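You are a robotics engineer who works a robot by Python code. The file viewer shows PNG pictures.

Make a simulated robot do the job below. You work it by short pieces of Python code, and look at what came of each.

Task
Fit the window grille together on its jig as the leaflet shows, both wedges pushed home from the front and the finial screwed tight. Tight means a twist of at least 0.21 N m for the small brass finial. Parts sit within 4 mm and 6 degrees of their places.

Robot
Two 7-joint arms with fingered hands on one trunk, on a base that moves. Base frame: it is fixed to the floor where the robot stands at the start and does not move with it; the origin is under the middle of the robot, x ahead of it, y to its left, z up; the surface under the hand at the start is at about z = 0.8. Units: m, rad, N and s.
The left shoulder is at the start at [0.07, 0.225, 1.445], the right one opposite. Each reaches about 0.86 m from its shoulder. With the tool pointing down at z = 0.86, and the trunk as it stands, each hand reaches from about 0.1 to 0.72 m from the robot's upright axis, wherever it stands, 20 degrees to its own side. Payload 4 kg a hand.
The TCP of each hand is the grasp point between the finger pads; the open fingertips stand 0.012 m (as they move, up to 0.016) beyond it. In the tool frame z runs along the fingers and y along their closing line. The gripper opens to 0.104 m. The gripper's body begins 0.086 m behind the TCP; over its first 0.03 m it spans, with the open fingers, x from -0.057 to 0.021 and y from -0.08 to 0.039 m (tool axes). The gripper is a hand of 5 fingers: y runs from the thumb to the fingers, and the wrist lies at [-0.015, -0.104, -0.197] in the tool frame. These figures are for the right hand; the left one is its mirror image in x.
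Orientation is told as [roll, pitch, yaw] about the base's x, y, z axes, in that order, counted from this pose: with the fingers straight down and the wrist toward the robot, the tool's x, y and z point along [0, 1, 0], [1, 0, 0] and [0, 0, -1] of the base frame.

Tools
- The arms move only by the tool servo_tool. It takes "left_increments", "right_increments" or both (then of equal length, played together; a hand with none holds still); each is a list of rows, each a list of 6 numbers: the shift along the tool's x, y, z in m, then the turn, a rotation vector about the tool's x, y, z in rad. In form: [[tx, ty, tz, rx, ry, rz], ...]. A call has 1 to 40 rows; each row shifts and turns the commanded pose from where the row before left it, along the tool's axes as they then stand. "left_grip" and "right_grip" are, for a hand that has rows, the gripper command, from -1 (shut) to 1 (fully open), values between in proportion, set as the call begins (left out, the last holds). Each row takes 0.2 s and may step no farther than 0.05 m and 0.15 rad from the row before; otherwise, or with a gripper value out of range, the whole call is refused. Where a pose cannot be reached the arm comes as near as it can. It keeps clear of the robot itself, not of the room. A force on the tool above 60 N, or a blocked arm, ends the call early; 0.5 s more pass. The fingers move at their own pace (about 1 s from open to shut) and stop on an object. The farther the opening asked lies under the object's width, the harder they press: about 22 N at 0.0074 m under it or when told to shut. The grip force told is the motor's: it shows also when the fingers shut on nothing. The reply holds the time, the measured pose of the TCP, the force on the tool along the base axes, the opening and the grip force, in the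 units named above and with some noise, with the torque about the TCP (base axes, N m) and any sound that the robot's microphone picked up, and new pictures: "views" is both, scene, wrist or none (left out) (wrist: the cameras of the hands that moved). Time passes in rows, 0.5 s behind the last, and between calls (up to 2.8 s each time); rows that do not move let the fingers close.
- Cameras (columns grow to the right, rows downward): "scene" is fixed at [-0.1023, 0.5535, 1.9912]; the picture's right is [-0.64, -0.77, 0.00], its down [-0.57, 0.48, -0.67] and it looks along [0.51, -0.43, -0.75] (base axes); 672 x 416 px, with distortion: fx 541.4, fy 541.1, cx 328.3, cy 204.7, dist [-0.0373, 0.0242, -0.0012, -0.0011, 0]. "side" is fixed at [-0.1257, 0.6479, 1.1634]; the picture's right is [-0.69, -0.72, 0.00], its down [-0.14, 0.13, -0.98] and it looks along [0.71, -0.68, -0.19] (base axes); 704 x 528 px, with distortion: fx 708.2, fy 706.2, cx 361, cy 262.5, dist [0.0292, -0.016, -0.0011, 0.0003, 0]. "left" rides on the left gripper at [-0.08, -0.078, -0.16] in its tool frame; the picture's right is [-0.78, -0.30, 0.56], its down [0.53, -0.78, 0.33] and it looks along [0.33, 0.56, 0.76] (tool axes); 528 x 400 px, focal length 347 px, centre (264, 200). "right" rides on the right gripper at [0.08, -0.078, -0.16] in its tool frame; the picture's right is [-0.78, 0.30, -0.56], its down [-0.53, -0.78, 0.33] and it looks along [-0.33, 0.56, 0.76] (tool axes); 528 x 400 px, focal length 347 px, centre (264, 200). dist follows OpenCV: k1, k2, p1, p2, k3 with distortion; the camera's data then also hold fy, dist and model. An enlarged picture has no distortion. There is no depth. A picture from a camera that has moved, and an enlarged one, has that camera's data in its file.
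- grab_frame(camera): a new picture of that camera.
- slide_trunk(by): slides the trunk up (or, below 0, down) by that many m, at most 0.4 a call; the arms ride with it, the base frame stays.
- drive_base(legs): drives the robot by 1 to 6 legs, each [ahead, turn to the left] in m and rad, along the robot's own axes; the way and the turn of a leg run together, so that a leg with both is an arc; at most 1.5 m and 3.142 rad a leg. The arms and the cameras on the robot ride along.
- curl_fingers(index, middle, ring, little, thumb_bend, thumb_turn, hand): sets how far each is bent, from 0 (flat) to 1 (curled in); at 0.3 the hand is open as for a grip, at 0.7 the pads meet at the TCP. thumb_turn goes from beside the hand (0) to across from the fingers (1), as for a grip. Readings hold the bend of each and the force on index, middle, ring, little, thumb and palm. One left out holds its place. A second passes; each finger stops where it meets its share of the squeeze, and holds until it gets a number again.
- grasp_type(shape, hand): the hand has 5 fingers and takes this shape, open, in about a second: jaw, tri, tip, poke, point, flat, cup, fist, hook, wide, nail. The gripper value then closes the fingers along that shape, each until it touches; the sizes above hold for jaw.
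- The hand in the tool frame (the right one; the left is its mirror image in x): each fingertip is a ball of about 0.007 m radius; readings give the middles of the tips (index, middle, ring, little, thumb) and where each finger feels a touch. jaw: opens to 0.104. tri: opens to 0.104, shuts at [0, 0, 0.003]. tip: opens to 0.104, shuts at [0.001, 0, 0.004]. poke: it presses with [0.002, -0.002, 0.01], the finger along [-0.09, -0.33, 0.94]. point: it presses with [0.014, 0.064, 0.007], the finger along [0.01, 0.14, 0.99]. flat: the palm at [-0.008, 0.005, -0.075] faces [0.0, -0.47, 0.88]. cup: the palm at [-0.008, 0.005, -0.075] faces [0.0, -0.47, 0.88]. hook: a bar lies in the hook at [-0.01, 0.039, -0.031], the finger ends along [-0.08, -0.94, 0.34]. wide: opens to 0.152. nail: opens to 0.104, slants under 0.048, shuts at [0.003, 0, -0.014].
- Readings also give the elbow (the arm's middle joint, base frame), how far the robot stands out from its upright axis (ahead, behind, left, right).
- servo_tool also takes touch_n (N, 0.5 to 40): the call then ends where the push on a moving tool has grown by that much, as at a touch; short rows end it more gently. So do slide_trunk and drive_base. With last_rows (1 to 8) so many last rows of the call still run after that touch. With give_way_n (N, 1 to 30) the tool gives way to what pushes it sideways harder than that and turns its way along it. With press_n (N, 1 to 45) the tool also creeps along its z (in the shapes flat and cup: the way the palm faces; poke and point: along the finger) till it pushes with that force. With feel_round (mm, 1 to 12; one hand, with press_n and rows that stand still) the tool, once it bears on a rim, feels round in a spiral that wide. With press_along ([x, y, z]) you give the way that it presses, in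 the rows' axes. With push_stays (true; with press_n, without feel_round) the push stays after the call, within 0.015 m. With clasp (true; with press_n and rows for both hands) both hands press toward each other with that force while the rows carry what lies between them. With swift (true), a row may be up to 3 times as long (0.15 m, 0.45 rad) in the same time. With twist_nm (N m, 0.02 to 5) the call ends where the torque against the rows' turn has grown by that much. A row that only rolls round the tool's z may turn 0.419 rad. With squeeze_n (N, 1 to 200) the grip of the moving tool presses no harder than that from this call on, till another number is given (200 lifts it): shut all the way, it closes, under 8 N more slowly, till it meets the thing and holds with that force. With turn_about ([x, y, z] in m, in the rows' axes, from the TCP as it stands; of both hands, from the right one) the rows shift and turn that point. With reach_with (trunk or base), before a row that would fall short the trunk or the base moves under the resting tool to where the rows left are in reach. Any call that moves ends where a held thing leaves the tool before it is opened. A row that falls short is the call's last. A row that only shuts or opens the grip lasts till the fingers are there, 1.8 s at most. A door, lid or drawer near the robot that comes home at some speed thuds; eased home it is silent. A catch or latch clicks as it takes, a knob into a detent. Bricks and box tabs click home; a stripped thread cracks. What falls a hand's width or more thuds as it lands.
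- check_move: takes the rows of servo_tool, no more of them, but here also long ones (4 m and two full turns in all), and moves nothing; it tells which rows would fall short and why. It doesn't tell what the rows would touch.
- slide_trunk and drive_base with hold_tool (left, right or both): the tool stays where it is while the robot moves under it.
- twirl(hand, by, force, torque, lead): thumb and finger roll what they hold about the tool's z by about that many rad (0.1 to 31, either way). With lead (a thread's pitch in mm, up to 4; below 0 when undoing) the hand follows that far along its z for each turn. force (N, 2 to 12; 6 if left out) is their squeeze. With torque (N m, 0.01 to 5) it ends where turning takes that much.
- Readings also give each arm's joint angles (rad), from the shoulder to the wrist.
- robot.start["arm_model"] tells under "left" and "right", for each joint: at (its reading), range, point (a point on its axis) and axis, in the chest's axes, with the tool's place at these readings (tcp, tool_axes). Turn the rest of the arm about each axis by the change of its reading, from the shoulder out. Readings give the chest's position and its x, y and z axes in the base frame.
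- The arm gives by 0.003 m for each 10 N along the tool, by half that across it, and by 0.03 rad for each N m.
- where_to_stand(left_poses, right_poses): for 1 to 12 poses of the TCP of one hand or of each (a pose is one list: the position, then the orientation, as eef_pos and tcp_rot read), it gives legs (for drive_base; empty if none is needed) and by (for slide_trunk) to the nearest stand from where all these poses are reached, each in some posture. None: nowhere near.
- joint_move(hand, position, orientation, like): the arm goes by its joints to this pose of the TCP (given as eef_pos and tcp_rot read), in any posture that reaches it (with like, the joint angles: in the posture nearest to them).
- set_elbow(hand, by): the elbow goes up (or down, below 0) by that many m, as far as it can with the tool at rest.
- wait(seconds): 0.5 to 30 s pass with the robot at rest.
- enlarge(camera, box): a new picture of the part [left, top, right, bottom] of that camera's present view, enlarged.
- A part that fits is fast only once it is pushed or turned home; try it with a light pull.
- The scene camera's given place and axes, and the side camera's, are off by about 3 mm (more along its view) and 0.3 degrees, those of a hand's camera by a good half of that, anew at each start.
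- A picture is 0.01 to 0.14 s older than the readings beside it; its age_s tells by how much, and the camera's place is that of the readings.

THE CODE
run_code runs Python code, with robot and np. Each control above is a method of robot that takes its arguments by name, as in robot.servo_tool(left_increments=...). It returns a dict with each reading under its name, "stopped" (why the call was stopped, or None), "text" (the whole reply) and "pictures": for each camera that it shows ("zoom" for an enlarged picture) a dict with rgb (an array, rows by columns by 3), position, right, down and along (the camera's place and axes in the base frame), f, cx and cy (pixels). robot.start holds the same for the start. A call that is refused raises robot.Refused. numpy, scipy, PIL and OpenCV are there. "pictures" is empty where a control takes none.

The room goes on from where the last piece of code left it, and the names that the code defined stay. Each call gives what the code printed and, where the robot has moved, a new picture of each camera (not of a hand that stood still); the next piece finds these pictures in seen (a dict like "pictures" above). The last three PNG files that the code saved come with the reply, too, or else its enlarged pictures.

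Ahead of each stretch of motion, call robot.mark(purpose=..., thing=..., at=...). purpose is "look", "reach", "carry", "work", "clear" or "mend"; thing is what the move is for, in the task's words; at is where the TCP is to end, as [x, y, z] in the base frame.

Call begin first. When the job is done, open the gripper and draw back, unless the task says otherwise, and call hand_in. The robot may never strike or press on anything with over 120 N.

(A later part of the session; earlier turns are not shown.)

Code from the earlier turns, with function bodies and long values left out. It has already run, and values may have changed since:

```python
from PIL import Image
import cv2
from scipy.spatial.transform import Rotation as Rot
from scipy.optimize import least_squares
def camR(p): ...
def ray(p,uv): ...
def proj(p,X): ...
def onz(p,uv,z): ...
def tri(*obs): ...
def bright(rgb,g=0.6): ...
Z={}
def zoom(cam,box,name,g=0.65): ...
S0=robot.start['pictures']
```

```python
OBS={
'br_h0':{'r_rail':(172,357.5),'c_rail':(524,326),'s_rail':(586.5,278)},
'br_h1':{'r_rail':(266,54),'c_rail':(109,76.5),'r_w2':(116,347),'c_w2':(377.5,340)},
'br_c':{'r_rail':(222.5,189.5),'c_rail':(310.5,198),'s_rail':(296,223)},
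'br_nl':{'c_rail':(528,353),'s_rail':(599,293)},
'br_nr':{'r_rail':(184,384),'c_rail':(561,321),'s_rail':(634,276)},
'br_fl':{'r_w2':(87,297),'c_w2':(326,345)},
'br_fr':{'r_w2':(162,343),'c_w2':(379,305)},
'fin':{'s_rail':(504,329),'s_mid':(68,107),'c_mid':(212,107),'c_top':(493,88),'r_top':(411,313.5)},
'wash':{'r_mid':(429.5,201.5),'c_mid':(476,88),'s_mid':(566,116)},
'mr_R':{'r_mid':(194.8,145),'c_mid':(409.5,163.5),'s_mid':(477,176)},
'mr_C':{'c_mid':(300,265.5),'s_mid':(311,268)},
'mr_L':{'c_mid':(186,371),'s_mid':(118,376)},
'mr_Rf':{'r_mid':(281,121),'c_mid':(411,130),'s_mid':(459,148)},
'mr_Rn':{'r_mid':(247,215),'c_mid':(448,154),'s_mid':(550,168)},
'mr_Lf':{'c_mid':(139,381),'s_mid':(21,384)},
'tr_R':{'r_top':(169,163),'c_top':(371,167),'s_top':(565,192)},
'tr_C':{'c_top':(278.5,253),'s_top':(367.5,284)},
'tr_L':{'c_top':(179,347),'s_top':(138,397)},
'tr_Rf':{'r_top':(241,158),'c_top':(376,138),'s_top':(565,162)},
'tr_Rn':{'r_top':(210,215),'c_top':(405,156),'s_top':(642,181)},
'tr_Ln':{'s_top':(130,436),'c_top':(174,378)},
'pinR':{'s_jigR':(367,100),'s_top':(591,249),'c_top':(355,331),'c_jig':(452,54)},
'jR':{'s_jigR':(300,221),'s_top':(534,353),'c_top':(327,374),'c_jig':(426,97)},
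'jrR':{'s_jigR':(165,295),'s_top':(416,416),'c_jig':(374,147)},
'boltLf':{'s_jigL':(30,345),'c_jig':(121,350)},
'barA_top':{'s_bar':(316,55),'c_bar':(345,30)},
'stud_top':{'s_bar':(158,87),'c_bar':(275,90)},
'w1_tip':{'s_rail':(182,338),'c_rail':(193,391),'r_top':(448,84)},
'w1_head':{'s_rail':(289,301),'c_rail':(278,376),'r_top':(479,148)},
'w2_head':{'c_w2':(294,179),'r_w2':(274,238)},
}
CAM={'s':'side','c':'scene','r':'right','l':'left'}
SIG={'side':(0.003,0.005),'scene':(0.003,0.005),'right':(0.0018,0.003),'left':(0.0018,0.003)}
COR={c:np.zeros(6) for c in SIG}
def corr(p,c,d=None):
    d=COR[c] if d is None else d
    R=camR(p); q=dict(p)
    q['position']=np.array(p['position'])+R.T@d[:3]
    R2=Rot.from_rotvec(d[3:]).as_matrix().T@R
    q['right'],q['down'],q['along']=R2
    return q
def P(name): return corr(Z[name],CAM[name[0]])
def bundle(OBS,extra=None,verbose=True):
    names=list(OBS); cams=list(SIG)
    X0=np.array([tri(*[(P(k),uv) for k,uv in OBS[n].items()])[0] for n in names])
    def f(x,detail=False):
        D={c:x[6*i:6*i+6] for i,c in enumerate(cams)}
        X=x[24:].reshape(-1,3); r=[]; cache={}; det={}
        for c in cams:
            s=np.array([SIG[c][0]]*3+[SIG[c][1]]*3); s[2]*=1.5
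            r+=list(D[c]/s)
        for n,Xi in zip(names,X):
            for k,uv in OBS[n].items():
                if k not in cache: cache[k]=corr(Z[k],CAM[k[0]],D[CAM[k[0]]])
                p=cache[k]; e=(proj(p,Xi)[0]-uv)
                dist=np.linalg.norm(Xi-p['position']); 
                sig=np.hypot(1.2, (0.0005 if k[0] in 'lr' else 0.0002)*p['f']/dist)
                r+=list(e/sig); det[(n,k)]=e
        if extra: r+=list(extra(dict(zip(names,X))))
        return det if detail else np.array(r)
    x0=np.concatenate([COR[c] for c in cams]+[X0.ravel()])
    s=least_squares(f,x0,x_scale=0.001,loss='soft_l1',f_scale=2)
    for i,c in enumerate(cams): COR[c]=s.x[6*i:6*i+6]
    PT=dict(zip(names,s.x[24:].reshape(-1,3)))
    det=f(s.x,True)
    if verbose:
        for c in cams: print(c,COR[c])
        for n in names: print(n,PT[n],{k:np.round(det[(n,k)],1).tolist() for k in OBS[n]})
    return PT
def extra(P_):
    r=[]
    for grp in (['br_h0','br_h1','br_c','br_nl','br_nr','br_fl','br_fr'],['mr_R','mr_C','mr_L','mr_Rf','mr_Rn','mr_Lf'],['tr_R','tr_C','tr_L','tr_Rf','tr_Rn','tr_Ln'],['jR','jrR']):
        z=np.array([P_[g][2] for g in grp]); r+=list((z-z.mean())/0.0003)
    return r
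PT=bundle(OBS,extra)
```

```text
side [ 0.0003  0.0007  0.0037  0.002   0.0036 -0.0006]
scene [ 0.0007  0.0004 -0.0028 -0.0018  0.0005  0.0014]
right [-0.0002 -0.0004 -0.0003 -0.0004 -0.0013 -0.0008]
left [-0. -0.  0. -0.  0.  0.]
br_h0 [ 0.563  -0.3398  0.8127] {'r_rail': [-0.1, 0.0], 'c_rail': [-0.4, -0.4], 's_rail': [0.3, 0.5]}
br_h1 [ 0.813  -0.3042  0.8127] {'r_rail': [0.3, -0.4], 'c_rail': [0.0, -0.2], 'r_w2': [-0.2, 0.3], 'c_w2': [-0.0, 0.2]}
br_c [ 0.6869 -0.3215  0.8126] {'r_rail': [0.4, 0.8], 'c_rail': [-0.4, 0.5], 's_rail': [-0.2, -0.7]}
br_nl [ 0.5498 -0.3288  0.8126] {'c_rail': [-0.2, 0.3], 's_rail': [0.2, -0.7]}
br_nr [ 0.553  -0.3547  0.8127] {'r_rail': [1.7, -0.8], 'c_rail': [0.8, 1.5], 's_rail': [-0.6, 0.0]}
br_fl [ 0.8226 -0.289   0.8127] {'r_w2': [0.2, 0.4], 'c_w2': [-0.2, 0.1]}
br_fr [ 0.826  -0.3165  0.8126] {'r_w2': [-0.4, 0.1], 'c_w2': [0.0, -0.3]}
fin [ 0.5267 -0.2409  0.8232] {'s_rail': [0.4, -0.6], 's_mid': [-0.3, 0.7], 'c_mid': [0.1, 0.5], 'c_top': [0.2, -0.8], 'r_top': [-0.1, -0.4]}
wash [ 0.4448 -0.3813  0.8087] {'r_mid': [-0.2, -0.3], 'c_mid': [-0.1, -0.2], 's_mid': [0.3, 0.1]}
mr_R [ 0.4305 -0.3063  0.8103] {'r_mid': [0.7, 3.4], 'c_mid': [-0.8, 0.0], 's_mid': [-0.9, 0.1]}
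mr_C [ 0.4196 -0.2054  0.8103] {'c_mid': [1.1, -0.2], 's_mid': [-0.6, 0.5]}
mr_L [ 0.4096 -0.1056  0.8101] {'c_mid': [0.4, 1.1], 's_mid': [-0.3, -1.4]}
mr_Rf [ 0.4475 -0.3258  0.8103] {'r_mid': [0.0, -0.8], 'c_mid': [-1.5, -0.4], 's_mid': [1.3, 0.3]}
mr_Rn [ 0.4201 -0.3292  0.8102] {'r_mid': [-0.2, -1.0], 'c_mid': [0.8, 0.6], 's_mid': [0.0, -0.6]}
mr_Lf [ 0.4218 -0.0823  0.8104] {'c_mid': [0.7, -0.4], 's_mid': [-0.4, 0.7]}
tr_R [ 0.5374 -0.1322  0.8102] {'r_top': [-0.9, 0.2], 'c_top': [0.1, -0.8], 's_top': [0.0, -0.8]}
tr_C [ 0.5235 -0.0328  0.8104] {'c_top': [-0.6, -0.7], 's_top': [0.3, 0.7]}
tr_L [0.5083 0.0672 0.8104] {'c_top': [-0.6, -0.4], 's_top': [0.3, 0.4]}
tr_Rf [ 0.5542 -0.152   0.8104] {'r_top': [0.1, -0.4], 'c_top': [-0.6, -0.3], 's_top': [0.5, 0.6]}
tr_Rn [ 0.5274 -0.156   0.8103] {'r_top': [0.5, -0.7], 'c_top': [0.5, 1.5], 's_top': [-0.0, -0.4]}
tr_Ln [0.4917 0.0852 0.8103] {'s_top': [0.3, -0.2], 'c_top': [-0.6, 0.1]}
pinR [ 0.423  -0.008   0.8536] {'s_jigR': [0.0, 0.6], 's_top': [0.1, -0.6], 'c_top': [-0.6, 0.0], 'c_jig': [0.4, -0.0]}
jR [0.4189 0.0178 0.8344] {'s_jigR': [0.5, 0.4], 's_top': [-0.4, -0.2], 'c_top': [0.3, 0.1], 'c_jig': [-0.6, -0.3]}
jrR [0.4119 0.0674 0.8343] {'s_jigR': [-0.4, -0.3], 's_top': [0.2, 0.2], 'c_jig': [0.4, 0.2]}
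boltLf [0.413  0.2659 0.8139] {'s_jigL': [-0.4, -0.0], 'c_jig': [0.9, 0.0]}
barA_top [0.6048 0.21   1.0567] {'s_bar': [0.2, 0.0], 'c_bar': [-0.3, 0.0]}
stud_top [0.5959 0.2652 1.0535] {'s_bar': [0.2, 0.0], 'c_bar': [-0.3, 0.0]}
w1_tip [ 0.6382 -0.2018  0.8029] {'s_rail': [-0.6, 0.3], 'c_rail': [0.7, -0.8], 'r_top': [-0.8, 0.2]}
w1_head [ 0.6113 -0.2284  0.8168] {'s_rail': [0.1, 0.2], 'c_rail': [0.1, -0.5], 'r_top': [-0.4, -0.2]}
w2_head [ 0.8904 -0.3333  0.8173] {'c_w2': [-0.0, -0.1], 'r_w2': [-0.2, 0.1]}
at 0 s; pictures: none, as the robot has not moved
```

```python
zj=0.8343
def show(name,uvs,z):
    out=[onz(P(name),uv,z) for uv in uvs]
    for uv,o in zip(uvs,out): print(name,uv,o)
    return np.array(out)
print('jig L hole'); a=show('s_jigL',[(292,197),(354,162),(392,176),(329,211)],zj); print(a.mean(0),np.linalg.norm(np.diff(np.r_[a,a[:1]],axis=0),axis=1))
print('jig ring L hole'); a=show('s_jigL',[(487,94),(530,71),(560,81),(517,104)],zj); print(a.mean(0),np.linalg.norm(np.diff(np.r_[a,a[:1]],axis=0),axis=1))
print('jig C hole'); a=show('s_top',[(249,493),(296,471),(327,480),(281,504)],zj); print(a.mean(0),np.linalg.norm(np.diff(np.r_[a,a[:1]],axis=0),axis=1))
print('jig R hole'); a=show('s_jigR',[(262,228),(302,206),(338,216),(297,238)],zj); print(a.mean(0),np.linalg.norm(np.diff(np.r_[a,a[:1]],axis=0),axis=1))
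print('corners'); a=show('s_jigL',[(115,236),(272,297),(239,240)],zj); b=show('s_jigR',[(325,152),(464,187),(366,185)],zj)
print('bottom rail holes')
for h in ([(459,295),(476,284),(502,302),(485,314)],[(379,245),(392,236),(410,250),(397,259)],[(290,195),(306,183),(332,200),(315,211)]):
    a=np.array([onz(P('c_rail'),u,0.8126) for u in h]); print(a.mean(0),np.linalg.norm(np.diff(np.r_[a,a[:1]],axis=0),axis=1))
a=np.array([onz(P('r_mid'),u,0.8103) for u in [(178,101),(239,120),(213,189),(149,170)]]); print('mid hole',np.linalg.norm(np.diff(np.r_[a,a[:1]],axis=0),axis=1))
a=np.array([onz(P('r_top'),u,0.8103) for u in [(150,143),(200,162),(189,183),(138,164)]]); print('top hole',np.linalg.norm(np.diff(np.r_[a,a[:1]],axis=0),axis=1))
def vert(name,uv,xy):
    o,d=ray(P(name),uv); t=np.dot(np.array(xy)-o[:2],d[:2])/np.dot(d[:2],d[:2]); return o+t*d
print('table z from rails',vert('s_rail',(598,323),PT['br_nl'][:2]),vert('s_top',(130,471),PT['tr_Ln'][:2]),vert('s_mid',(21,419),PT['mr_Lf'][:2]))
print('table corners'); show('r_w2',[(385,196)],0.8); show('c_w2',[(240,75)],0.8); show('c_rail',[(311,65),(643,254)],0.8); 
print(onz(corr(S0['side'],'side'),(635,351),0.8), onz(corr(S0['side'],'side'),(330,527),0.8))
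print('leaflet bottom corners'); show('c_rail',[(125,262)],0.803); show('l_rack',[(272,168)],0.803)
print('leaflet top',tri((corr(S0['side'],'side'),(324,180)),(corr(S0['scene'],'scene'),(314,95))),tri((corr(S0['side'],'side'),(120,198)),(corr(S0['scene'],'scene'),(195,175))))
```

```text
jig L hole
s_jigL (292, 197) [0.3923 0.225  0.8343]
s_jigL (354, 162) [0.3951 0.2087 0.8343]
s_jigL (392, 176) [0.3864 0.2074 0.8343]
s_jigL (329, 211) [0.3839 0.2238 0.8343]
[0.3894 0.2162 0.8343] [0.0166 0.0088 0.0166 0.0085]
jig ring L hole
s_jigL (487, 94) [0.3992 0.1735 0.8343]
s_jigL (530, 71) [0.401  0.1612 0.8343]
s_jigL (560, 81) [0.394  0.1601 0.8343]
s_jigL (517, 104) [0.3924 0.1723 0.8343]
[0.3967 0.1668 0.8343] [0.0124 0.007  0.0123 0.0069]
jig C hole
s_top (249, 493) [0.408  0.1258 0.8343]
s_top (296, 471) [0.4093 0.1098 0.8343]
s_top (327, 480) [0.401  0.1083 0.8343]
s_top (281, 504) [0.399  0.1248 0.8343]
[0.4043 0.1172 0.8343] [0.0161 0.0084 0.0166 0.0091]
jig R hole
s_jigR (262, 228) [0.4223 0.0263 0.8343]
s_jigR (302, 206) [0.4247 0.0108 0.8343]
s_jigR (338, 216) [0.4156 0.0096 0.8343]
s_jigR (297, 238) [0.4135 0.0251 0.8343]
[0.419  0.0179 0.8343] [0.0157 0.0092 0.0157 0.0089]
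corners
s_jigL (115, 236) [0.4019 0.2557 0.8343]
s_jigL (272, 297) [0.3671 0.2501 0.8343]
s_jigL (239, 240) [0.3863 0.2415 0.8343]
s_jigR (325, 152) [ 0.4424 -0.0172  0.8343]
s_jigR (464, 187) [ 0.4077 -0.0229  0.8343]
s_jigR (366, 185) [ 0.4232 -0.0085  0.8343]
bottom rail holes
[ 0.588  -0.3368  0.8126] [0.0112 0.016  0.0116 0.0164]
[ 0.6376 -0.3295  0.8126] [0.0089 0.0121 0.0089 0.012 ]
[ 0.6874 -0.3224  0.8126] [0.0116 0.0165 0.0114 0.0156]
mid hole [0.0192 0.0202 0.0196 0.0201]
top hole [0.0187 0.0099 0.0188 0.0099]
table z from rails [ 0.5498 -0.3288  0.8011] [0.4918 0.0853 0.8011] [ 0.4215 -0.0825  0.8015]
table corners
r_w2 (385, 196) [ 0.9626 -0.3686  0.8   ]
c_w2 (240, 75) [ 0.9609 -0.3686  0.8   ]
c_rail (311, 65) [ 0.7635 -0.3967  0.8   ]
c_rail (643, 254) [ 0.5659 -0.4268  0.8   ]
[ 0.3699 -0.4585  0.8   ] [0.3247 0.2514 0.8   ]
leaflet bottom corners
c_rail (125, 262) [ 0.7194 -0.2318  0.803 ]
l_rack (272, 168) [0.6581 0.1831 0.803 ]
leaflet top (array([ 0.865 , -0.2116,  1.0678]), [2.8, 2.8]) (array([0.808 , 0.2068, 1.0662]), [1.2, 1.2])
at 0 s; pictures: none, as the robot has not moved
```

```python
SS=corr(S0['side'],'side');SC=corr(S0['scene'],'scene');SR=corr(S0['right'],'right');SL=corr(S0['left'],'left')
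print('wall nail',tri((P('c_rail'),(544,161)),(P('s_rail'),(571,196)),(P('r_rail'),(316,330))))
print('front edge',onz(SS,(635,351),0.8005),onz(SS,(500,432),0.8005),onz(SS,(350,523),0.8005),onz(SC,(320,407),0.8005))
zoom('scene',[0,230,330,416],'c_left');zoom('side',[0,190,330,528],'s_left');zoom('scene',[300,200,672,416],'c_body')
```

```text
wall nail (array([ 0.631 , -0.4239,  0.8152]), [0.3, 0.3, 0.5])
front edge [ 0.3692 -0.4569  0.8005] [ 0.3369 -0.0332  0.8005] [0.3162 0.2342 0.8005] [0.2596 0.273  0.8005]
at 0 s; pictures: c_left.png, s_left.png, c_body.png
```

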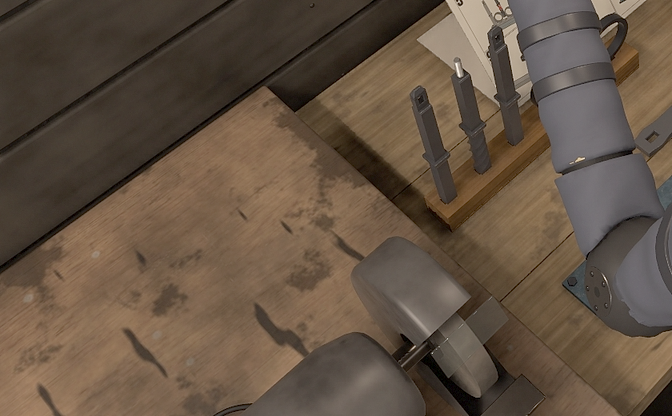

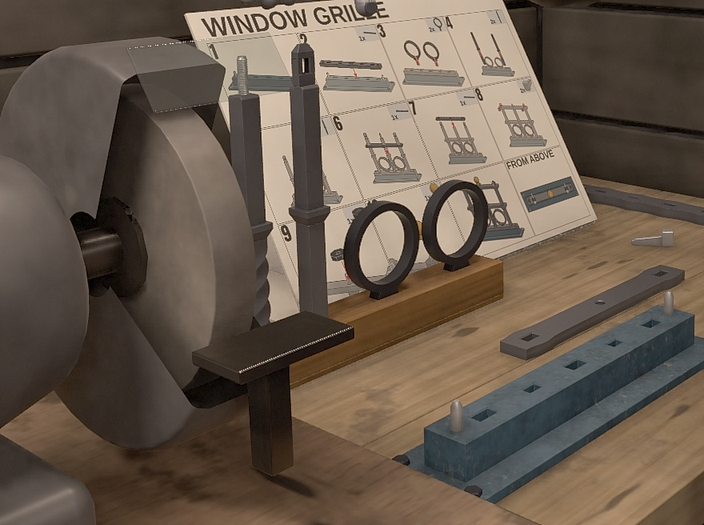

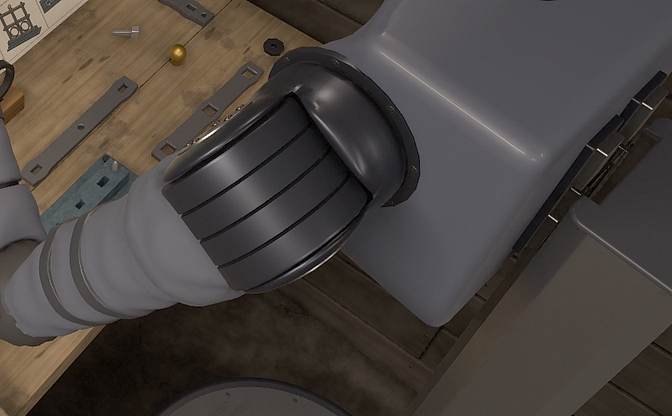

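```python
AM=robot.start['arm_model']
R0=np.array([[0,1,0],[1,0,0],[0,0,-1]],float).T
def RofRPY(rpy): return Rot.from_euler('xyz',rpy).as_matrix()@R0
def RPYofR(R): return Rot.from_matrix(R@R0.T).as_euler('xyz')
def fk(h,q,chest=(0,0,1.4444),head=0.0,full=False):
    m=AM[h]; R=np.eye(3); t=np.zeros(3); pts=[];axs=[]
    for i in range(7):
        p=np.array(m['point'][i]);a=np.array(m['axis'][i]);a=a/np.linalg.norm(a)
        pts.append(R@p+t);axs.append(R@a)
        Ri=Rot.from_rotvec(a*(q[i]-m['at'][i])).as_matrix()
        t=R@(p-Ri@p)+t; R=R@Ri
    C=Rot.from_euler('z',head).as_matrix(); c=np.array(chest,float)
    tcp=C@(R@np.array(m['tcp'])+t)+c; RT=C@R@np.array(m['tool_axes']).T
    if full: return tcp,RT,np.array(pts)@C.T+c,np.array(axs)@C.T
    return tcp,RT
def ik(h,p,R,q0,chest=(0,0,1.4444),head=0.0,iters=60):
    q=np.array(q0,float); rg=np.array(AM[h]['range'])
    for it in range(iters):
        t,RT,pts,axs=fk(h,q,chest,head,True)
        e=np.r_[p-t,Rot.from_matrix(R@RT.T).as_rotvec()*0.3]
        if np.linalg.norm(e)<1e-4: break
        J=np.array([np.r_[np.cross(a,t-pp),a*0.3] for a,pp in zip(axs,pts)]).T
        dq=J.T@np.linalg.solve(J@J.T+1e-4*np.eye(6),e)
        dq*=min(1,0.2/np.abs(dq).max()); q=np.clip(q+dq,rg[:,0]+.03,rg[:,1]-.03)
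    return q,np.linalg.norm(e),pts
TH=np.radians(8.45); NV=np.array([np.cos(TH),np.sin(TH),0]); UV=np.array([-np.sin(TH),np.cos(TH),0]); ZV=np.array([0,0,1.])
def wall(p): return np.dot(UV,p)+0.512
print(fk('right',robot.start['right_joint angles'],full=True)[2], wall(np.array(robot.start['right_elbow'])))
d=np.radians
print(robot.where_to_stand(right_poses=[[0.6875,-0.322,0.8125,0,0,d(-82)],[0.404,0.117,0.846,0,0,d(8.4)]])['text'])
print(robot.where_to_stand(right_poses=[[0.89,-0.333,0.8125,0,0,d(-45)]])['text'])
print(robot.where_to_stand(left_poses=[[0.89,-0.333,0.8125,0,0,d(-45)]])['text'])
print(robot.where_to_stand(left_poses=[[0.6875,-0.322,0.8125,0,0,d(-82)]])['text'])
print(robot.where_to_stand(left_poses=[[0.625,0.05,0.9,0,0,d(8)],[0.587,0.32,1.0,0,0,d(8)],[0.41,0.067,0.91,0,0,d(8)],[0.419,0.017,1.1,0,0,d(8)]])['text'])
print('grinder guard top',tri((P('s_left'),(175,45)),(P('c_left'),(440,305))), 'rest corner',tri((P('s_left'),(354,327)),(P('c_left'),(543,395))),tri((P('s_left'),(308,311)),(P('c_left'),(522,375))))
print('bench L corner',[onz(P('c_left'),(265,87),z) for z in (0.88,0.9,0.92)], [onz(P('s_left'),(520,527),z) for z in (0.88,0.9,0.92)])
zoom('side',[120,0,330,210],'s_handL');zoom('side',[490,0,680,160],'s_handR');zoom('scene',[415,60,555,170],'c_handR')
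```

```text
[[ 0.0698 -0.1549  1.4445]
 [ 0.0698 -0.2249  1.4445]
 [ 0.0736 -0.2843  1.3654]
 [ 0.1027 -0.4225  1.1815]
 [ 0.1863 -0.388   1.227 ]
 [ 0.3334 -0.2968  1.3473]
 [ 0.3665 -0.2969  1.3034]] 0.08000681186567499
legs: [[0.075, 0.0]]
by: -0.4
legs: [[0.0, -0.321], [0.2372, 0.0], [0.0, 0.321]]
by: -0.4
legs: [[0.0, -0.588], [0.2704, 0.0], [0.0, 0.065]]
by: -0.4
legs: [[0.0, -0.588], [0.2704, 0.0], [0.0, 0.588]]
by: -0.3
legs: []
by: -0.2
grinder guard top (array([0.3413, 0.4348, 1.1006]), [3.0, 3.0]) rest corner (array([0.265 , 0.395 , 0.9803]), [1.2, 1.2]) (array([0.2932, 0.3998, 0.9812]), [0.4, 0.4])
bench L corner [array([0.8432, 0.4213, 0.88  ]), array([0.8261, 0.4237, 0.9   ]), array([0.8091, 0.426 , 0.92  ])] [array([0.22  , 0.3372, 0.88  ]), array([0.1957, 0.3591, 0.9   ]), array([0.1713, 0.3809, 0.92  ])]
at 0 s; pictures: scene, side, s_handL.png, s_handR.png, c_handR.png
```

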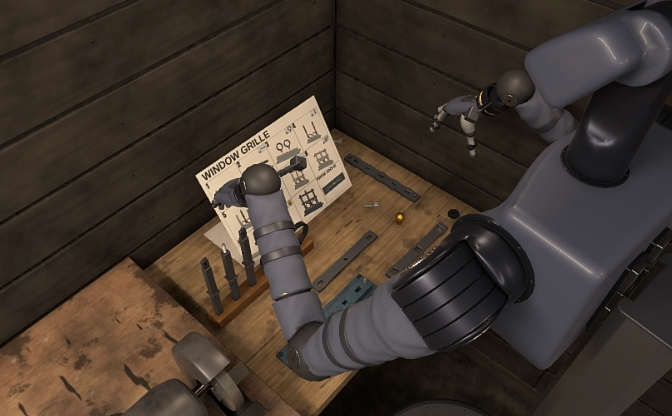

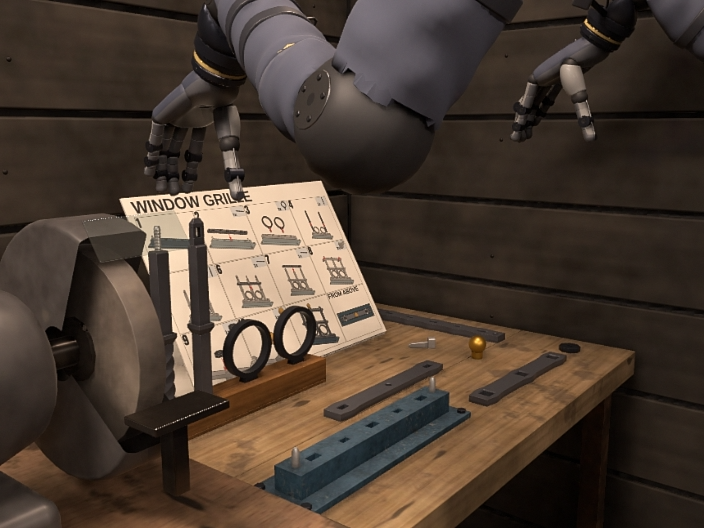

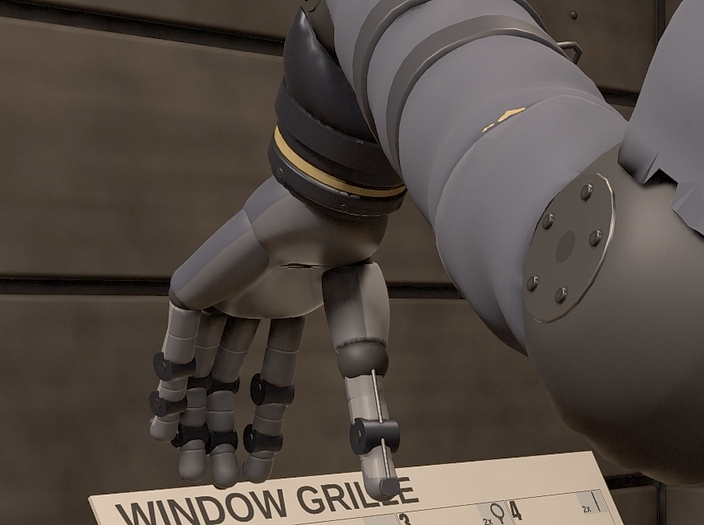

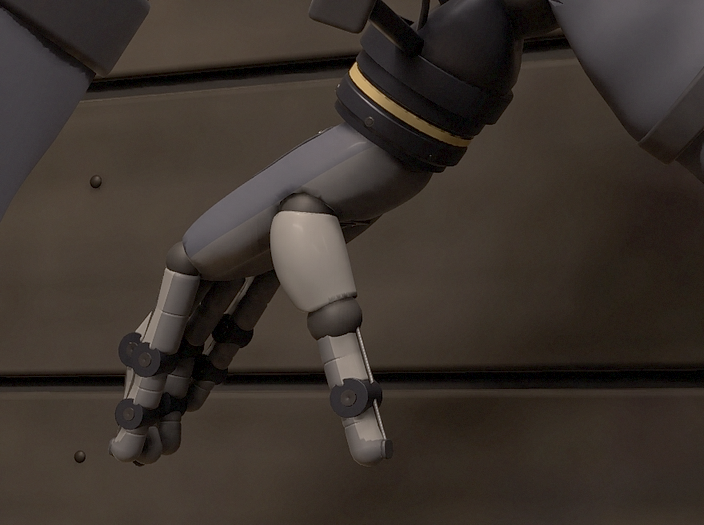

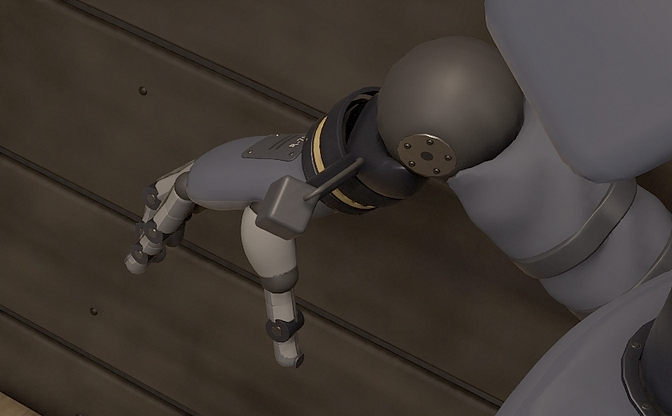

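```python
def onplane(p,uv,nrm,dd):
    o,r=ray(p,uv); return o+r*(dd-np.dot(nrm,o))/np.dot(nrm,r)
for y in (0.11,0.13,0.15):
    print(y,[onplane(P('c_body'),uv,np.array([0,1.,0]),y) for uv in [(540,158),(440,325),(385,35),(340,250),(400,0)]])
print('column',[onplane(P('c_body'),uv,np.array([0,1.,0]),0.08) for uv in [(575,205),(415,410)]])
print('base',[onz(P('c_body'),uv,z) for uv in [(255,377),(165,412),(350,412)] for z in (0.25,0.35)])
print(proj(SS,[[0.12,0.14,1.2],[0.12,0.14,1.25],[0.15,0.14,1.25],[0.15,-0.14,1.25]]))
qR=np.array(robot.start['right_joint angles']);qL=np.array(robot.start['left_joint angles'])
def wristpos(h,p,R): return np.array(p)+R@np.array([-0.015 if h=='right' else 0.015,-0.104,-0.197])
t,RT,pts,ax=fk('right',qR,full=True); print(RT.T@(pts[5]-t),np.linalg.norm(pts[3]-pts[1]),np.linalg.norm(pts[5]-pts[3]))
print([ (e,np.linalg.norm((lambda o:o[2][5]-o[2][1])(fk('right',[0,0,0,e,0,0,0],full=True)))) for e in (0.035,0.2,0.4,0.6,0.8,1.0,2.0,2.5)])
for nm,h,p,yaw in [('brail','right',[0.6875,-0.322,0.8125],-82),('w2','right',[0.89,-0.333,0.8125],-45),('w1','right',[0.611,-0.228,0.8125],-45),('w1','left',[0.611,-0.228,0.8125],-45),('jig','right',[0.404,0.117,0.846],8.4),('mid','right',[0.42,-0.205,0.812],6),('ring','left',[0.625,0.05,0.905],8.4),('barB','left',[0.587,0.32,1.01],8.4)]:
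    w=wristpos(h,p,RofRPY([0,0,d(yaw)])); s=np.array([0.07,-0.225 if h=='right' else 0.225,1.4444])
    print(nm,h,w,[[round(np.linalg.norm(w-s-np.array([dx,0,dz])),3) for dz in (0,-0.1,-0.2,-0.3)] for dx in (0,0.1,0.2)])
print('w2',onz(P('r_w2'),(220,158),0.806),onz(P('r_w2'),(274,238),0.8173),[onz(P('r_w2'),uv,0.8173) for uv in [(256,224),(283,222),(292,251),(267,255)]])
print('w1',[onz(P('r_top'),uv,0.8173) for uv in [(463,139),(488,134),(494,156),(470,161)]],[onz(P('c_rail'),uv,0.8173) for uv in [(265,367),(291,366),(291,385),(265,386)]],onz(P('c_rail'),(193,389),0.805))
```

```text
0.11 [array([-0.0417,  0.11  ,  1.5006]), array([-0.0487,  0.11  ,  1.2779]), array([0.0774, 0.11  , 1.5112]), array([0.0458, 0.11  , 1.2651]), array([0.0766, 0.11  , 1.5458])]
0.13 [array([-0.0445,  0.13  ,  1.5228]), array([-0.0512,  0.13  ,  1.3101]), array([0.0692, 0.13  , 1.5329]), array([0.039 , 0.13  , 1.2979]), array([0.0684, 0.13  , 1.5659])]
0.15 [array([-0.0474,  0.15  ,  1.5449]), array([-0.0537,  0.15  ,  1.3423]), array([0.061 , 0.15  , 1.5546]), array([0.0323, 0.15  , 1.3307]), array([0.0603, 0.15  , 1.5861])]
column [array([-0.07,  0.08,  1.45]), array([-0.0682,  0.08  ,  1.0868])]
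base [array([ 0.1906, -0.1834,  0.25  ]), array([ 0.1736, -0.1411,  0.35  ]), array([ 0.2515, -0.0122,  0.25  ]), array([0.231 , 0.0203, 0.35  ]), array([ 0.0381, -0.2659,  0.25  ]), array([ 0.0299, -0.2188,  0.35  ])]
[[632.7091  73.201 ]
 [638.372   -0.6097]
 [598.3285   4.8096]
 [737.2007  37.0779]]
[-0.015  -0.1044 -0.1972] 0.3306011947798796 0.31067774507958673
[(0.035, np.float64(0.6406316576072699)), (0.2, np.float64(0.6408288854562071)), (0.4, np.float64(0.635231503841473)), (0.6, np.float64(0.623293478778678)), (0.8, np.float64(0.6051344673881348)), (1.0, np.float64(0.5809365399472785)), (2.0, np.float64(0.3798432364427886)), (2.5, np.float64(0.24052595534850932))]
brail right [ 0.6582 -0.2211  1.0095] [[np.float64(0.732), np.float64(0.677), np.float64(0.633), np.float64(0.603)], [np.float64(0.654), np.float64(0.592), np.float64(0.542), np.float64(0.506)], [np.float64(0.583), np.float64(0.513), np.float64(0.454), np.float64(0.411)]]
w2 right [ 0.8059 -0.2701  1.0095] [[np.float64(0.856), np.float64(0.81), np.float64(0.774), np.float64(0.749)], [np.float64(0.772), np.float64(0.72), np.float64(0.679), np.float64(0.652)], [np.float64(0.692), np.float64(0.634), np.float64(0.587), np.float64(0.554)]]
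w1 right [ 0.5269 -0.1651  1.0095] [[np.float64(0.634), np.float64(0.57), np.float64(0.517), np.float64(0.48)], [np.float64(0.566), np.float64(0.493), np.float64(0.431), np.float64(0.386)], [np.float64(0.509), np.float64(0.426), np.float64(0.353), np.float64(0.296)]]
w1 left [ 0.5481 -0.1439  1.0095] [[np.float64(0.744), np.float64(0.69), np.float64(0.648), np.float64(0.619)], [np.float64(0.684), np.float64(0.625), np.float64(0.578), np.float64(0.545)], [np.float64(0.634), np.float64(0.571), np.float64(0.518), np.float64(0.481)]]
jig right [0.3033 0.087  1.043 ] [[np.float64(0.559), np.float64(0.493), np.float64(0.439), np.float64(0.403)], [np.float64(0.526), np.float64(0.454), np.float64(0.395), np.float64(0.354)], [np.float64(0.509), np.float64(0.435), np.float64(0.373), np.float64(0.33)]]
mid right [ 0.3181 -0.2308  1.009 ] [[np.float64(0.501), np.float64(0.417), np.float64(0.342), np.float64(0.283)], [np.float64(0.46), np.float64(0.367), np.float64(0.278), np.float64(0.201)], [np.float64(0.438), np.float64(0.339), np.float64(0.24), np.float64(0.144)]]
ring left [0.5199 0.0496 1.102 ] [[np.float64(0.592), np.float64(0.54), np.float64(0.503), np.float64(0.485)], [np.float64(0.52), np.float64(0.46), np.float64(0.417), np.float64(0.394)], [np.float64(0.459), np.float64(0.39), np.float64(0.337), np.float64(0.308)]]
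barB left [0.4819 0.3196 1.207 ] [[np.float64(0.485), np.float64(0.444), np.float64(0.424), np.float64(0.427)], [np.float64(0.403), np.float64(0.354), np.float64(0.328), np.float64(0.332)], [np.float64(0.332), np.float64(0.27), np.float64(0.235), np.float64(0.24)]]
w2 [ 0.9172 -0.3072  0.806 ] [ 0.8906 -0.3334  0.8173] [array([ 0.8905, -0.3257,  0.8173]), array([ 0.8994, -0.3338,  0.8173]), array([ 0.891 , -0.3409,  0.8173]), array([ 0.8821, -0.3337,  0.8173])]
w1 [array([ 0.6107, -0.2206,  0.8173]), array([ 0.6196, -0.2286,  0.8173]), array([ 0.6116, -0.2361,  0.8173]), array([ 0.6032, -0.2284,  0.8173])] [array([ 0.6187, -0.2271,  0.8173]), array([ 0.6114, -0.2367,  0.8173]), array([ 0.603 , -0.2286,  0.8173]), array([ 0.6102, -0.2192,  0.8173])] [ 0.6376 -0.2007  0.805 ]
at 0 s; pictures: none, as the robot has not moved
```

```python
zoom('side',[440,340,704,528],'s_under',0.35);zoom('scene',[260,300,600,416],'c_under',0.4)
Image.fromarray(cv2.resize(bright(S0['scene']['rgb'],0.45),None,fx=1.6,fy=1.6,interpolation=cv2.INTER_CUBIC)).save('c_all.png')
STATE=dict(robot.start)
def cur(h): return np.array(STATE[h+'_eef_pos']),RofRPY(STATE[h+'_tcp_rot'])
def rows_between(p0,R0_,poses):
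    rows=[];p,R=np.array(p0,float),R0_
    for p1,R1 in poses:
        rows.append([float(v) for v in np.r_[R.T@(np.array(p1)-p),Rot.from_matrix(R.T@R1).as_rotvec()]]); p,R=np.array(p1,float),R1
    return rows
p,R=cur('right')
print(robot.check_move(right_increments=rows_between(p,R,[([0.6875,-0.322,0.86],RofRPY([0,0,d(-82)])),([0.6875,-0.322,0.8125],RofRPY([0,0,d(-82)]))]))['text'])
for ch in ([0,0,1.4444-0.28],[0.1,0,1.4444-0.12],[0.2,0,1.4444]):
    q=qR.copy();ql=qL.copy()
    for s in np.linspace(0,1,12):
        c=np.array([0,0,1.4444])*(1-s)+s*np.array(ch)
        q,e,pts=ik('right',p*(1-s)+s*np.array([0.6875,-0.322,0.8125]),RofRPY([0,0,d(-82)*s]),q,c)
        ql,el,ptl=ik('left',*cur('left'),ql,c)
    print(ch,q,e,pts[3],wall(pts[3]),'| left',ql,el,ptl[3])
```

```text
right hand would fall short: row 1, 2 (row 1: the arm is stretched; short by 0.051 m and 0.192 rad; the last pose is in reach with the trunk moved by -0.2 m; with reach_with the robot looks for a place from which the rows are in reach)
right fingertips at the last pose, as now bent (base frame): [[0.7, -0.379, 0.81], [0.684, -0.383, 0.809], [0.667, -0.385, 0.813], [0.652, -0.385, 0.832], [0.678, -0.264, 0.811]]
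[0, 0, 1.1643999999999999] [ 0.9537  0.0904 -0.2539  0.7693 -0.3876 -1.6542  1.4713] 1.3988204523144298e-05 [ 0.3494 -0.2497  0.9898] 0.2136591267176121 | left [ 1.1206  0.4002 -0.4441  1.7367  0.5873 -1.9771  0.5183] 0.0003569923114227086 [0.3543 0.3458 1.047 ]
[0.1, 0, 1.3243999999999998] [ 0.5213  0.0753 -0.16    1.0002 -0.5026 -1.4935  1.5714] 7.371743519173707e-05 [ 0.3509 -0.2466  1.0488] 0.21653914810489605 | left [ 0.4633  0.3028 -0.2359  2.1917  0.2612 -1.9254  0.3888] 1.0034021505408053e-06 [0.3286 0.319  1.0501]
[0.2, 0, 1.4444] [ 0.2544  0.0335 -0.0809  0.985  -0.627  -1.2539  1.7093] 1.026011552063454e-06 [ 0.3721 -0.2344  1.1303] 0.22549613806037244 | left [-0.0922  0.3893 -0.2603  2.3809  0.0978 -1.569   0.4554] 2.021583050135118e-06 [0.2607 0.3456 1.1367]
at 0 s; pictures: scene, side, s_under.png, c_under.png, c_all.png
```

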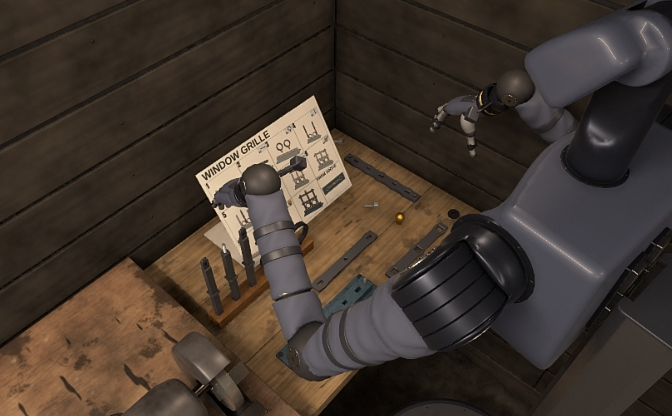

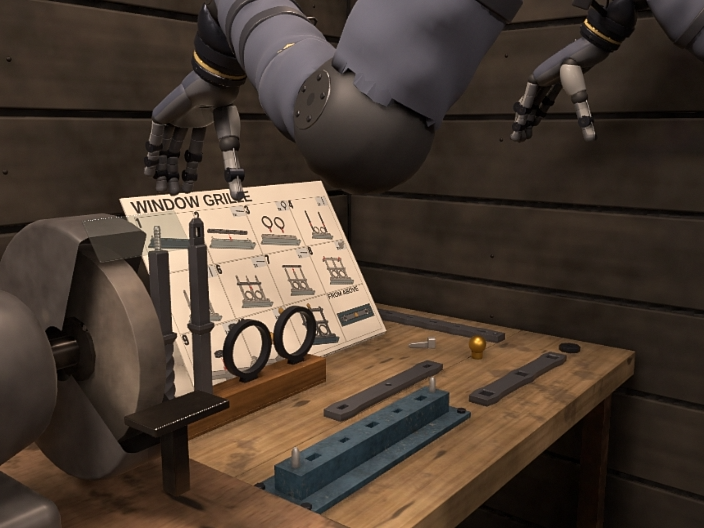

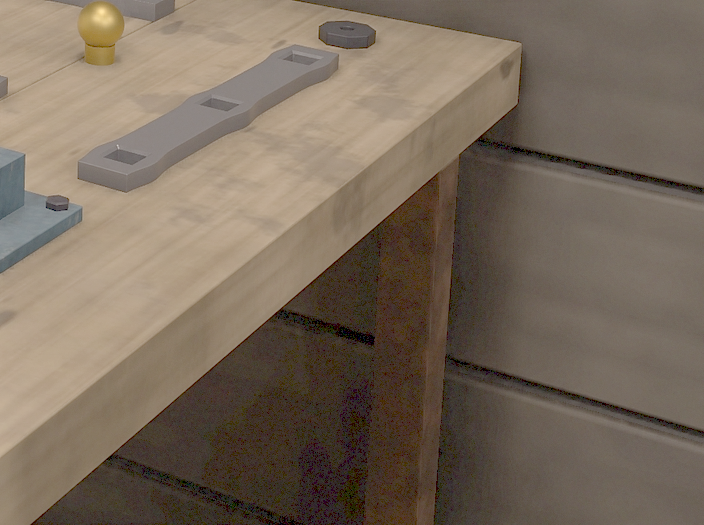

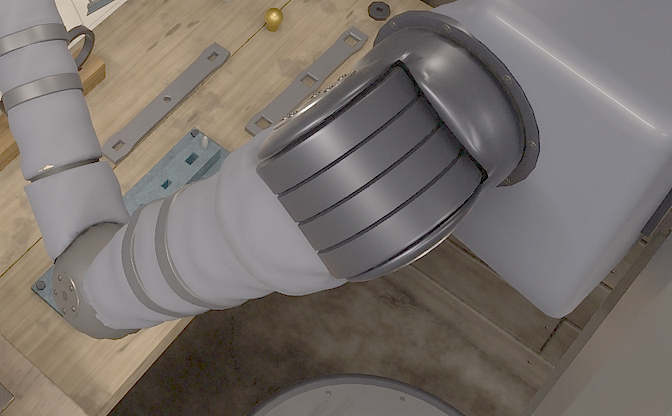

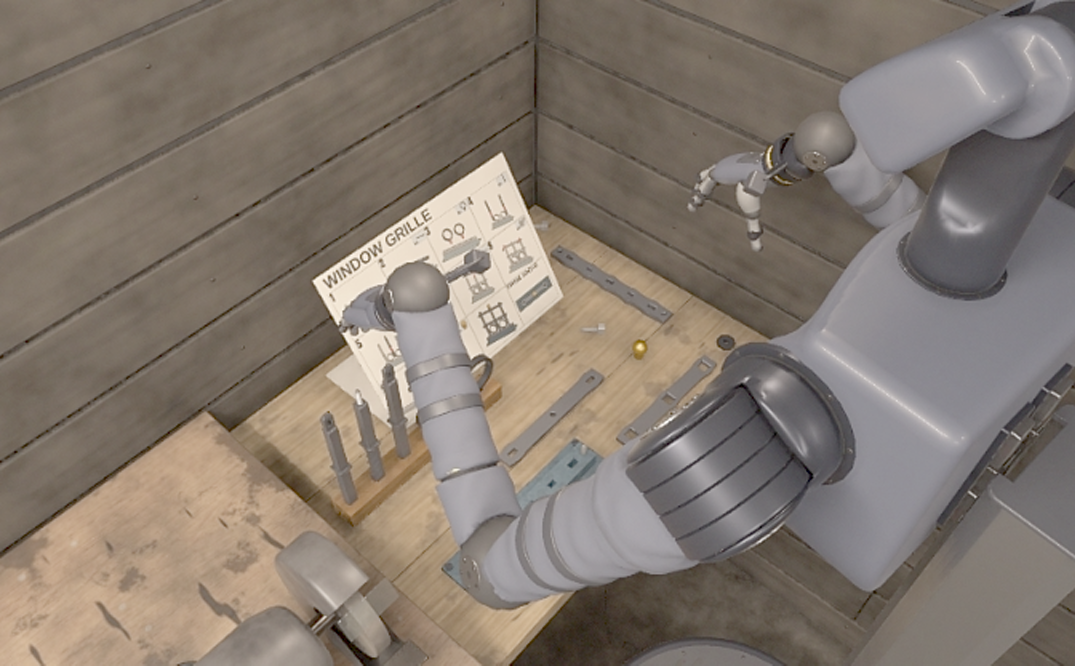

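```python
from scipy.interpolate import PchipInterpolator
from scipy.spatial.transform import Slerp
LOG=[]
def upd(r,show=True,hands=('left','right')):
    for k,v in r.items():
        if k not in('pictures',): STATE[k]=v
    LOG.append({k:v for k,v in r.items() if k!='pictures'})
    if show:
        print('t',r.get('t'),'stopped',r.get('stopped'))
        for h in hands:
            if h+'_eef_pos' in r:
                print(h,'p',r[h+'_eef_pos'],'rpy°',np.round(np.degrees(r[h+'_tcp_rot']),2).tolist(),'F',r[h+'_wrist_force'],'T',r[h+'_ft_torque'],'w',r[h+'_width'],'g',r[h+'_grip_force'],'elb',r[h+'_elbow'],'wall %.3f'%wall(np.array(r[h+'_elbow'])))
        ex=[l for l in r['text'].split('\n') if not l.startswith(('left_','right_','t:','trunk travel','robot x','stands out','chest '))]
        if ex: print('  >>',' | '.join(ex))
    return r
def path(p0,Ra,wps,step=0.035,astep=0.11,ease=True,n=None):
    Ps=[np.array(p0,float)]+[np.array(w[0],float) for w in wps]; Rs=[Ra]+[w[1] for w in wps]
    L=[max(np.linalg.norm(Ps[i+1]-Ps[i])/step,np.linalg.norm(Rot.from_matrix(Rs[i].T@Rs[i+1]).as_rotvec())/astep,1e-3) for i in range(len(wps))]
    s=np.r_[0,np.cumsum(L)]
    f=PchipInterpolator(s,np.array(Ps)); sl=Slerp(s,Rot.from_matrix(np.array(Rs)))
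    N=n or max(1,int(np.ceil(s[-1]))+(2 if ease and s[-1]>1 else 0))
    while True:
        w=np.ones(N)
        if ease and N>=4: w[0]=w[-1]=0.4; w[1]=w[-2]=0.8
        u=np.minimum(np.cumsum(w)/w.sum()*s[-1],s[-1])
        poses=[(f(x),sl(x).as_matrix()) for x in u]
        rw=np.array(rows_between(p0,Ra,poses))
        if np.linalg.norm(rw[:,:3],axis=1).max()<0.049 and np.linalg.norm(rw[:,3:],axis=1).max()<0.147: return poses
        N+=1
def gripval(w): return float(np.clip(2*w/0.104-1,-1,1))
def run(h,poses,start=None,still=0,show=True,**kw):
    p0,Ra=start or cur(h)
    rw=rows_between(p0,Ra,poses)+[[0.]*6]*still
    if 'grip' in kw: kw[h+'_grip']=kw.pop('grip')
    kw[h+'_increments']=rw
    return upd(robot.servo_tool(**kw),show,(h,))
def go(h,wps,step=0.035,astep=0.11,ease=True,n=None,**kw):
    p0,Ra=cur(h); return run(h,path(p0,Ra,wps,step,astep,ease,n),**kw)
def RY(yaw,roll=0,pitch=0): return RofRPY([d(roll),d(pitch),d(yaw)])
def chest(): return np.array(STATE['chest position']),STATE['robot x, y, heading'][2]
def simulate(h,poses,q=None,ch=None,verbose=True):
    q=np.array(STATE[h+'_joint angles']) if q is None else q; c,hd=ch or chest()
    for i,(p,R) in enumerate(poses):
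        q,e,pts=ik(h,np.array(p),R,q,c,hd)
        if verbose and (i%3==0 or i==len(poses)-1): print(i,np.round(p,3),'q',np.round(q,2),'e%.4f'%e,'elb',np.round(pts[3],3),'wall %.3f'%wall(pts[3]))
    return q
p,R=cur('right')
tgt=np.array([0.635,-0.305,0.985])
poses=path(p,R,[(np.array([0.53,-0.285,1.08]),RY(-38)),(tgt,RY(-81.9))])
simulate('right',poses)
print(robot.check_move(right_increments=rows_between(p,R,poses))['text'])
robot.mark(purpose='reach',thing='bottom rail',at=[0.6875,-0.322,0.813])
r=run('right',poses[:4],grip=gripval(0.06))
```

```text
0 [ 0.444 -0.281  1.146] q [ 0.07  0.62 -0.06  2.31  0.45 -1.62  0.48] e0.0000 elb [ 0.108 -0.417  1.178] wall 0.084
3 [ 0.486 -0.282  1.115] q [ 0.17  0.49 -0.19  2.15  0.16 -1.66  0.67] e0.0000 elb [ 0.138 -0.378  1.16 ] wall 0.118
6 [ 0.53  -0.285  1.08 ] q [ 0.28  0.35 -0.26  1.9  -0.1  -1.68  0.89] e0.0000 elb [ 0.173 -0.334  1.15 ] wall 0.156
9 [ 0.574 -0.291  1.042] q [ 0.41  0.22 -0.28  1.58 -0.29 -1.67  1.13] e0.0000 elb [ 0.215 -0.291  1.155] wall 0.192
12 [ 0.618 -0.3    1.002] q [ 0.59  0.1  -0.24  1.13 -0.42 -1.61  1.43] e0.0000 elb [ 0.269 -0.254  1.182] wall 0.222
14 [ 0.635 -0.305  0.985] q [ 0.7   0.06 -0.22  0.87 -0.46 -1.55  1.57] e0.0000 elb [ 0.298 -0.24   1.206] wall 0.231
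every row is in reach
right fingertips at the last pose, as now bent (base frame): [[0.648, -0.362, 0.982], [0.631, -0.366, 0.981], [0.615, -0.368, 0.985], [0.6, -0.368, 1.004], [0.626, -0.247, 0.983]]
t 1.4 stopped None
right p [0.4851, -0.2823, 1.1165] rpy° [0.06, -0.11, -19.54] F [0.3, -0.2, -0.3] T [0.0, 0.02, 0.0] w 0.0568 g 0.1 elb [0.1376, -0.3795, 1.1602] wall 0.116
  >> right joints allow a turn about the tool's z of: [1.047, -4.189]
at 1 s; pictures: scene, right, side
```

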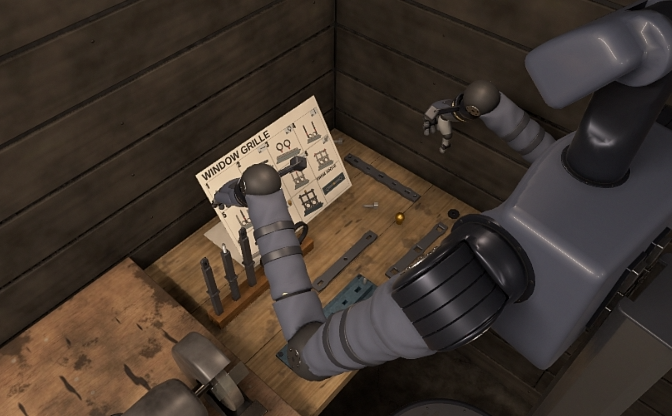

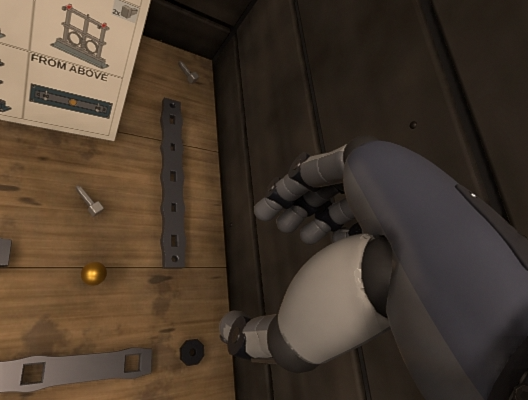

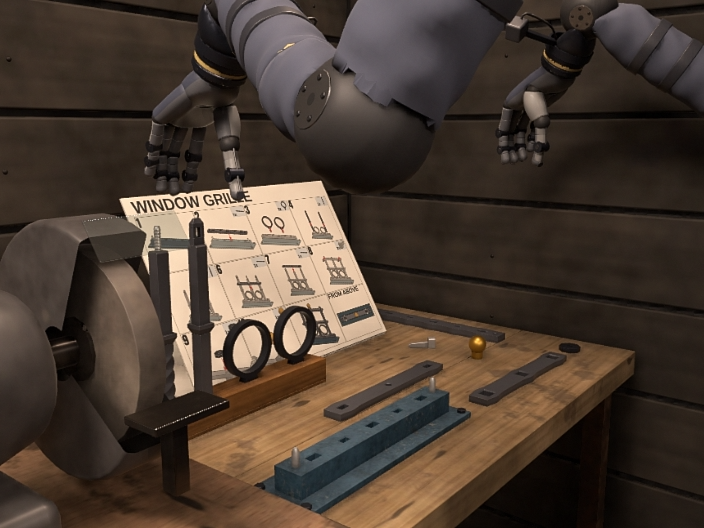

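```python
zoom('right',[130,45,250,140],'r_a1');zoom('right',[60,175,210,290],'r_a2')
r=run('right',poses[4:],start=poses[3])
zoom('right',[0,0,528,400],'r_b0')
```

```text
t 4.2 stopped None
right p [0.6336, -0.3047, 0.985] rpy° [-0.17, 0.11, -82.05] F [0.0, 0.0, 1.4] T [0.01, -0.01, 0.02] w 0.0602 g 0.1 elb [0.3022, -0.2471, 1.2096] wall 0.223
  >> right joints allow a turn about the tool's z of: [0.349, -2.618]
at 4 s; pictures: scene, right, side, r_a1.png, r_a2.png, r_b0.png
```

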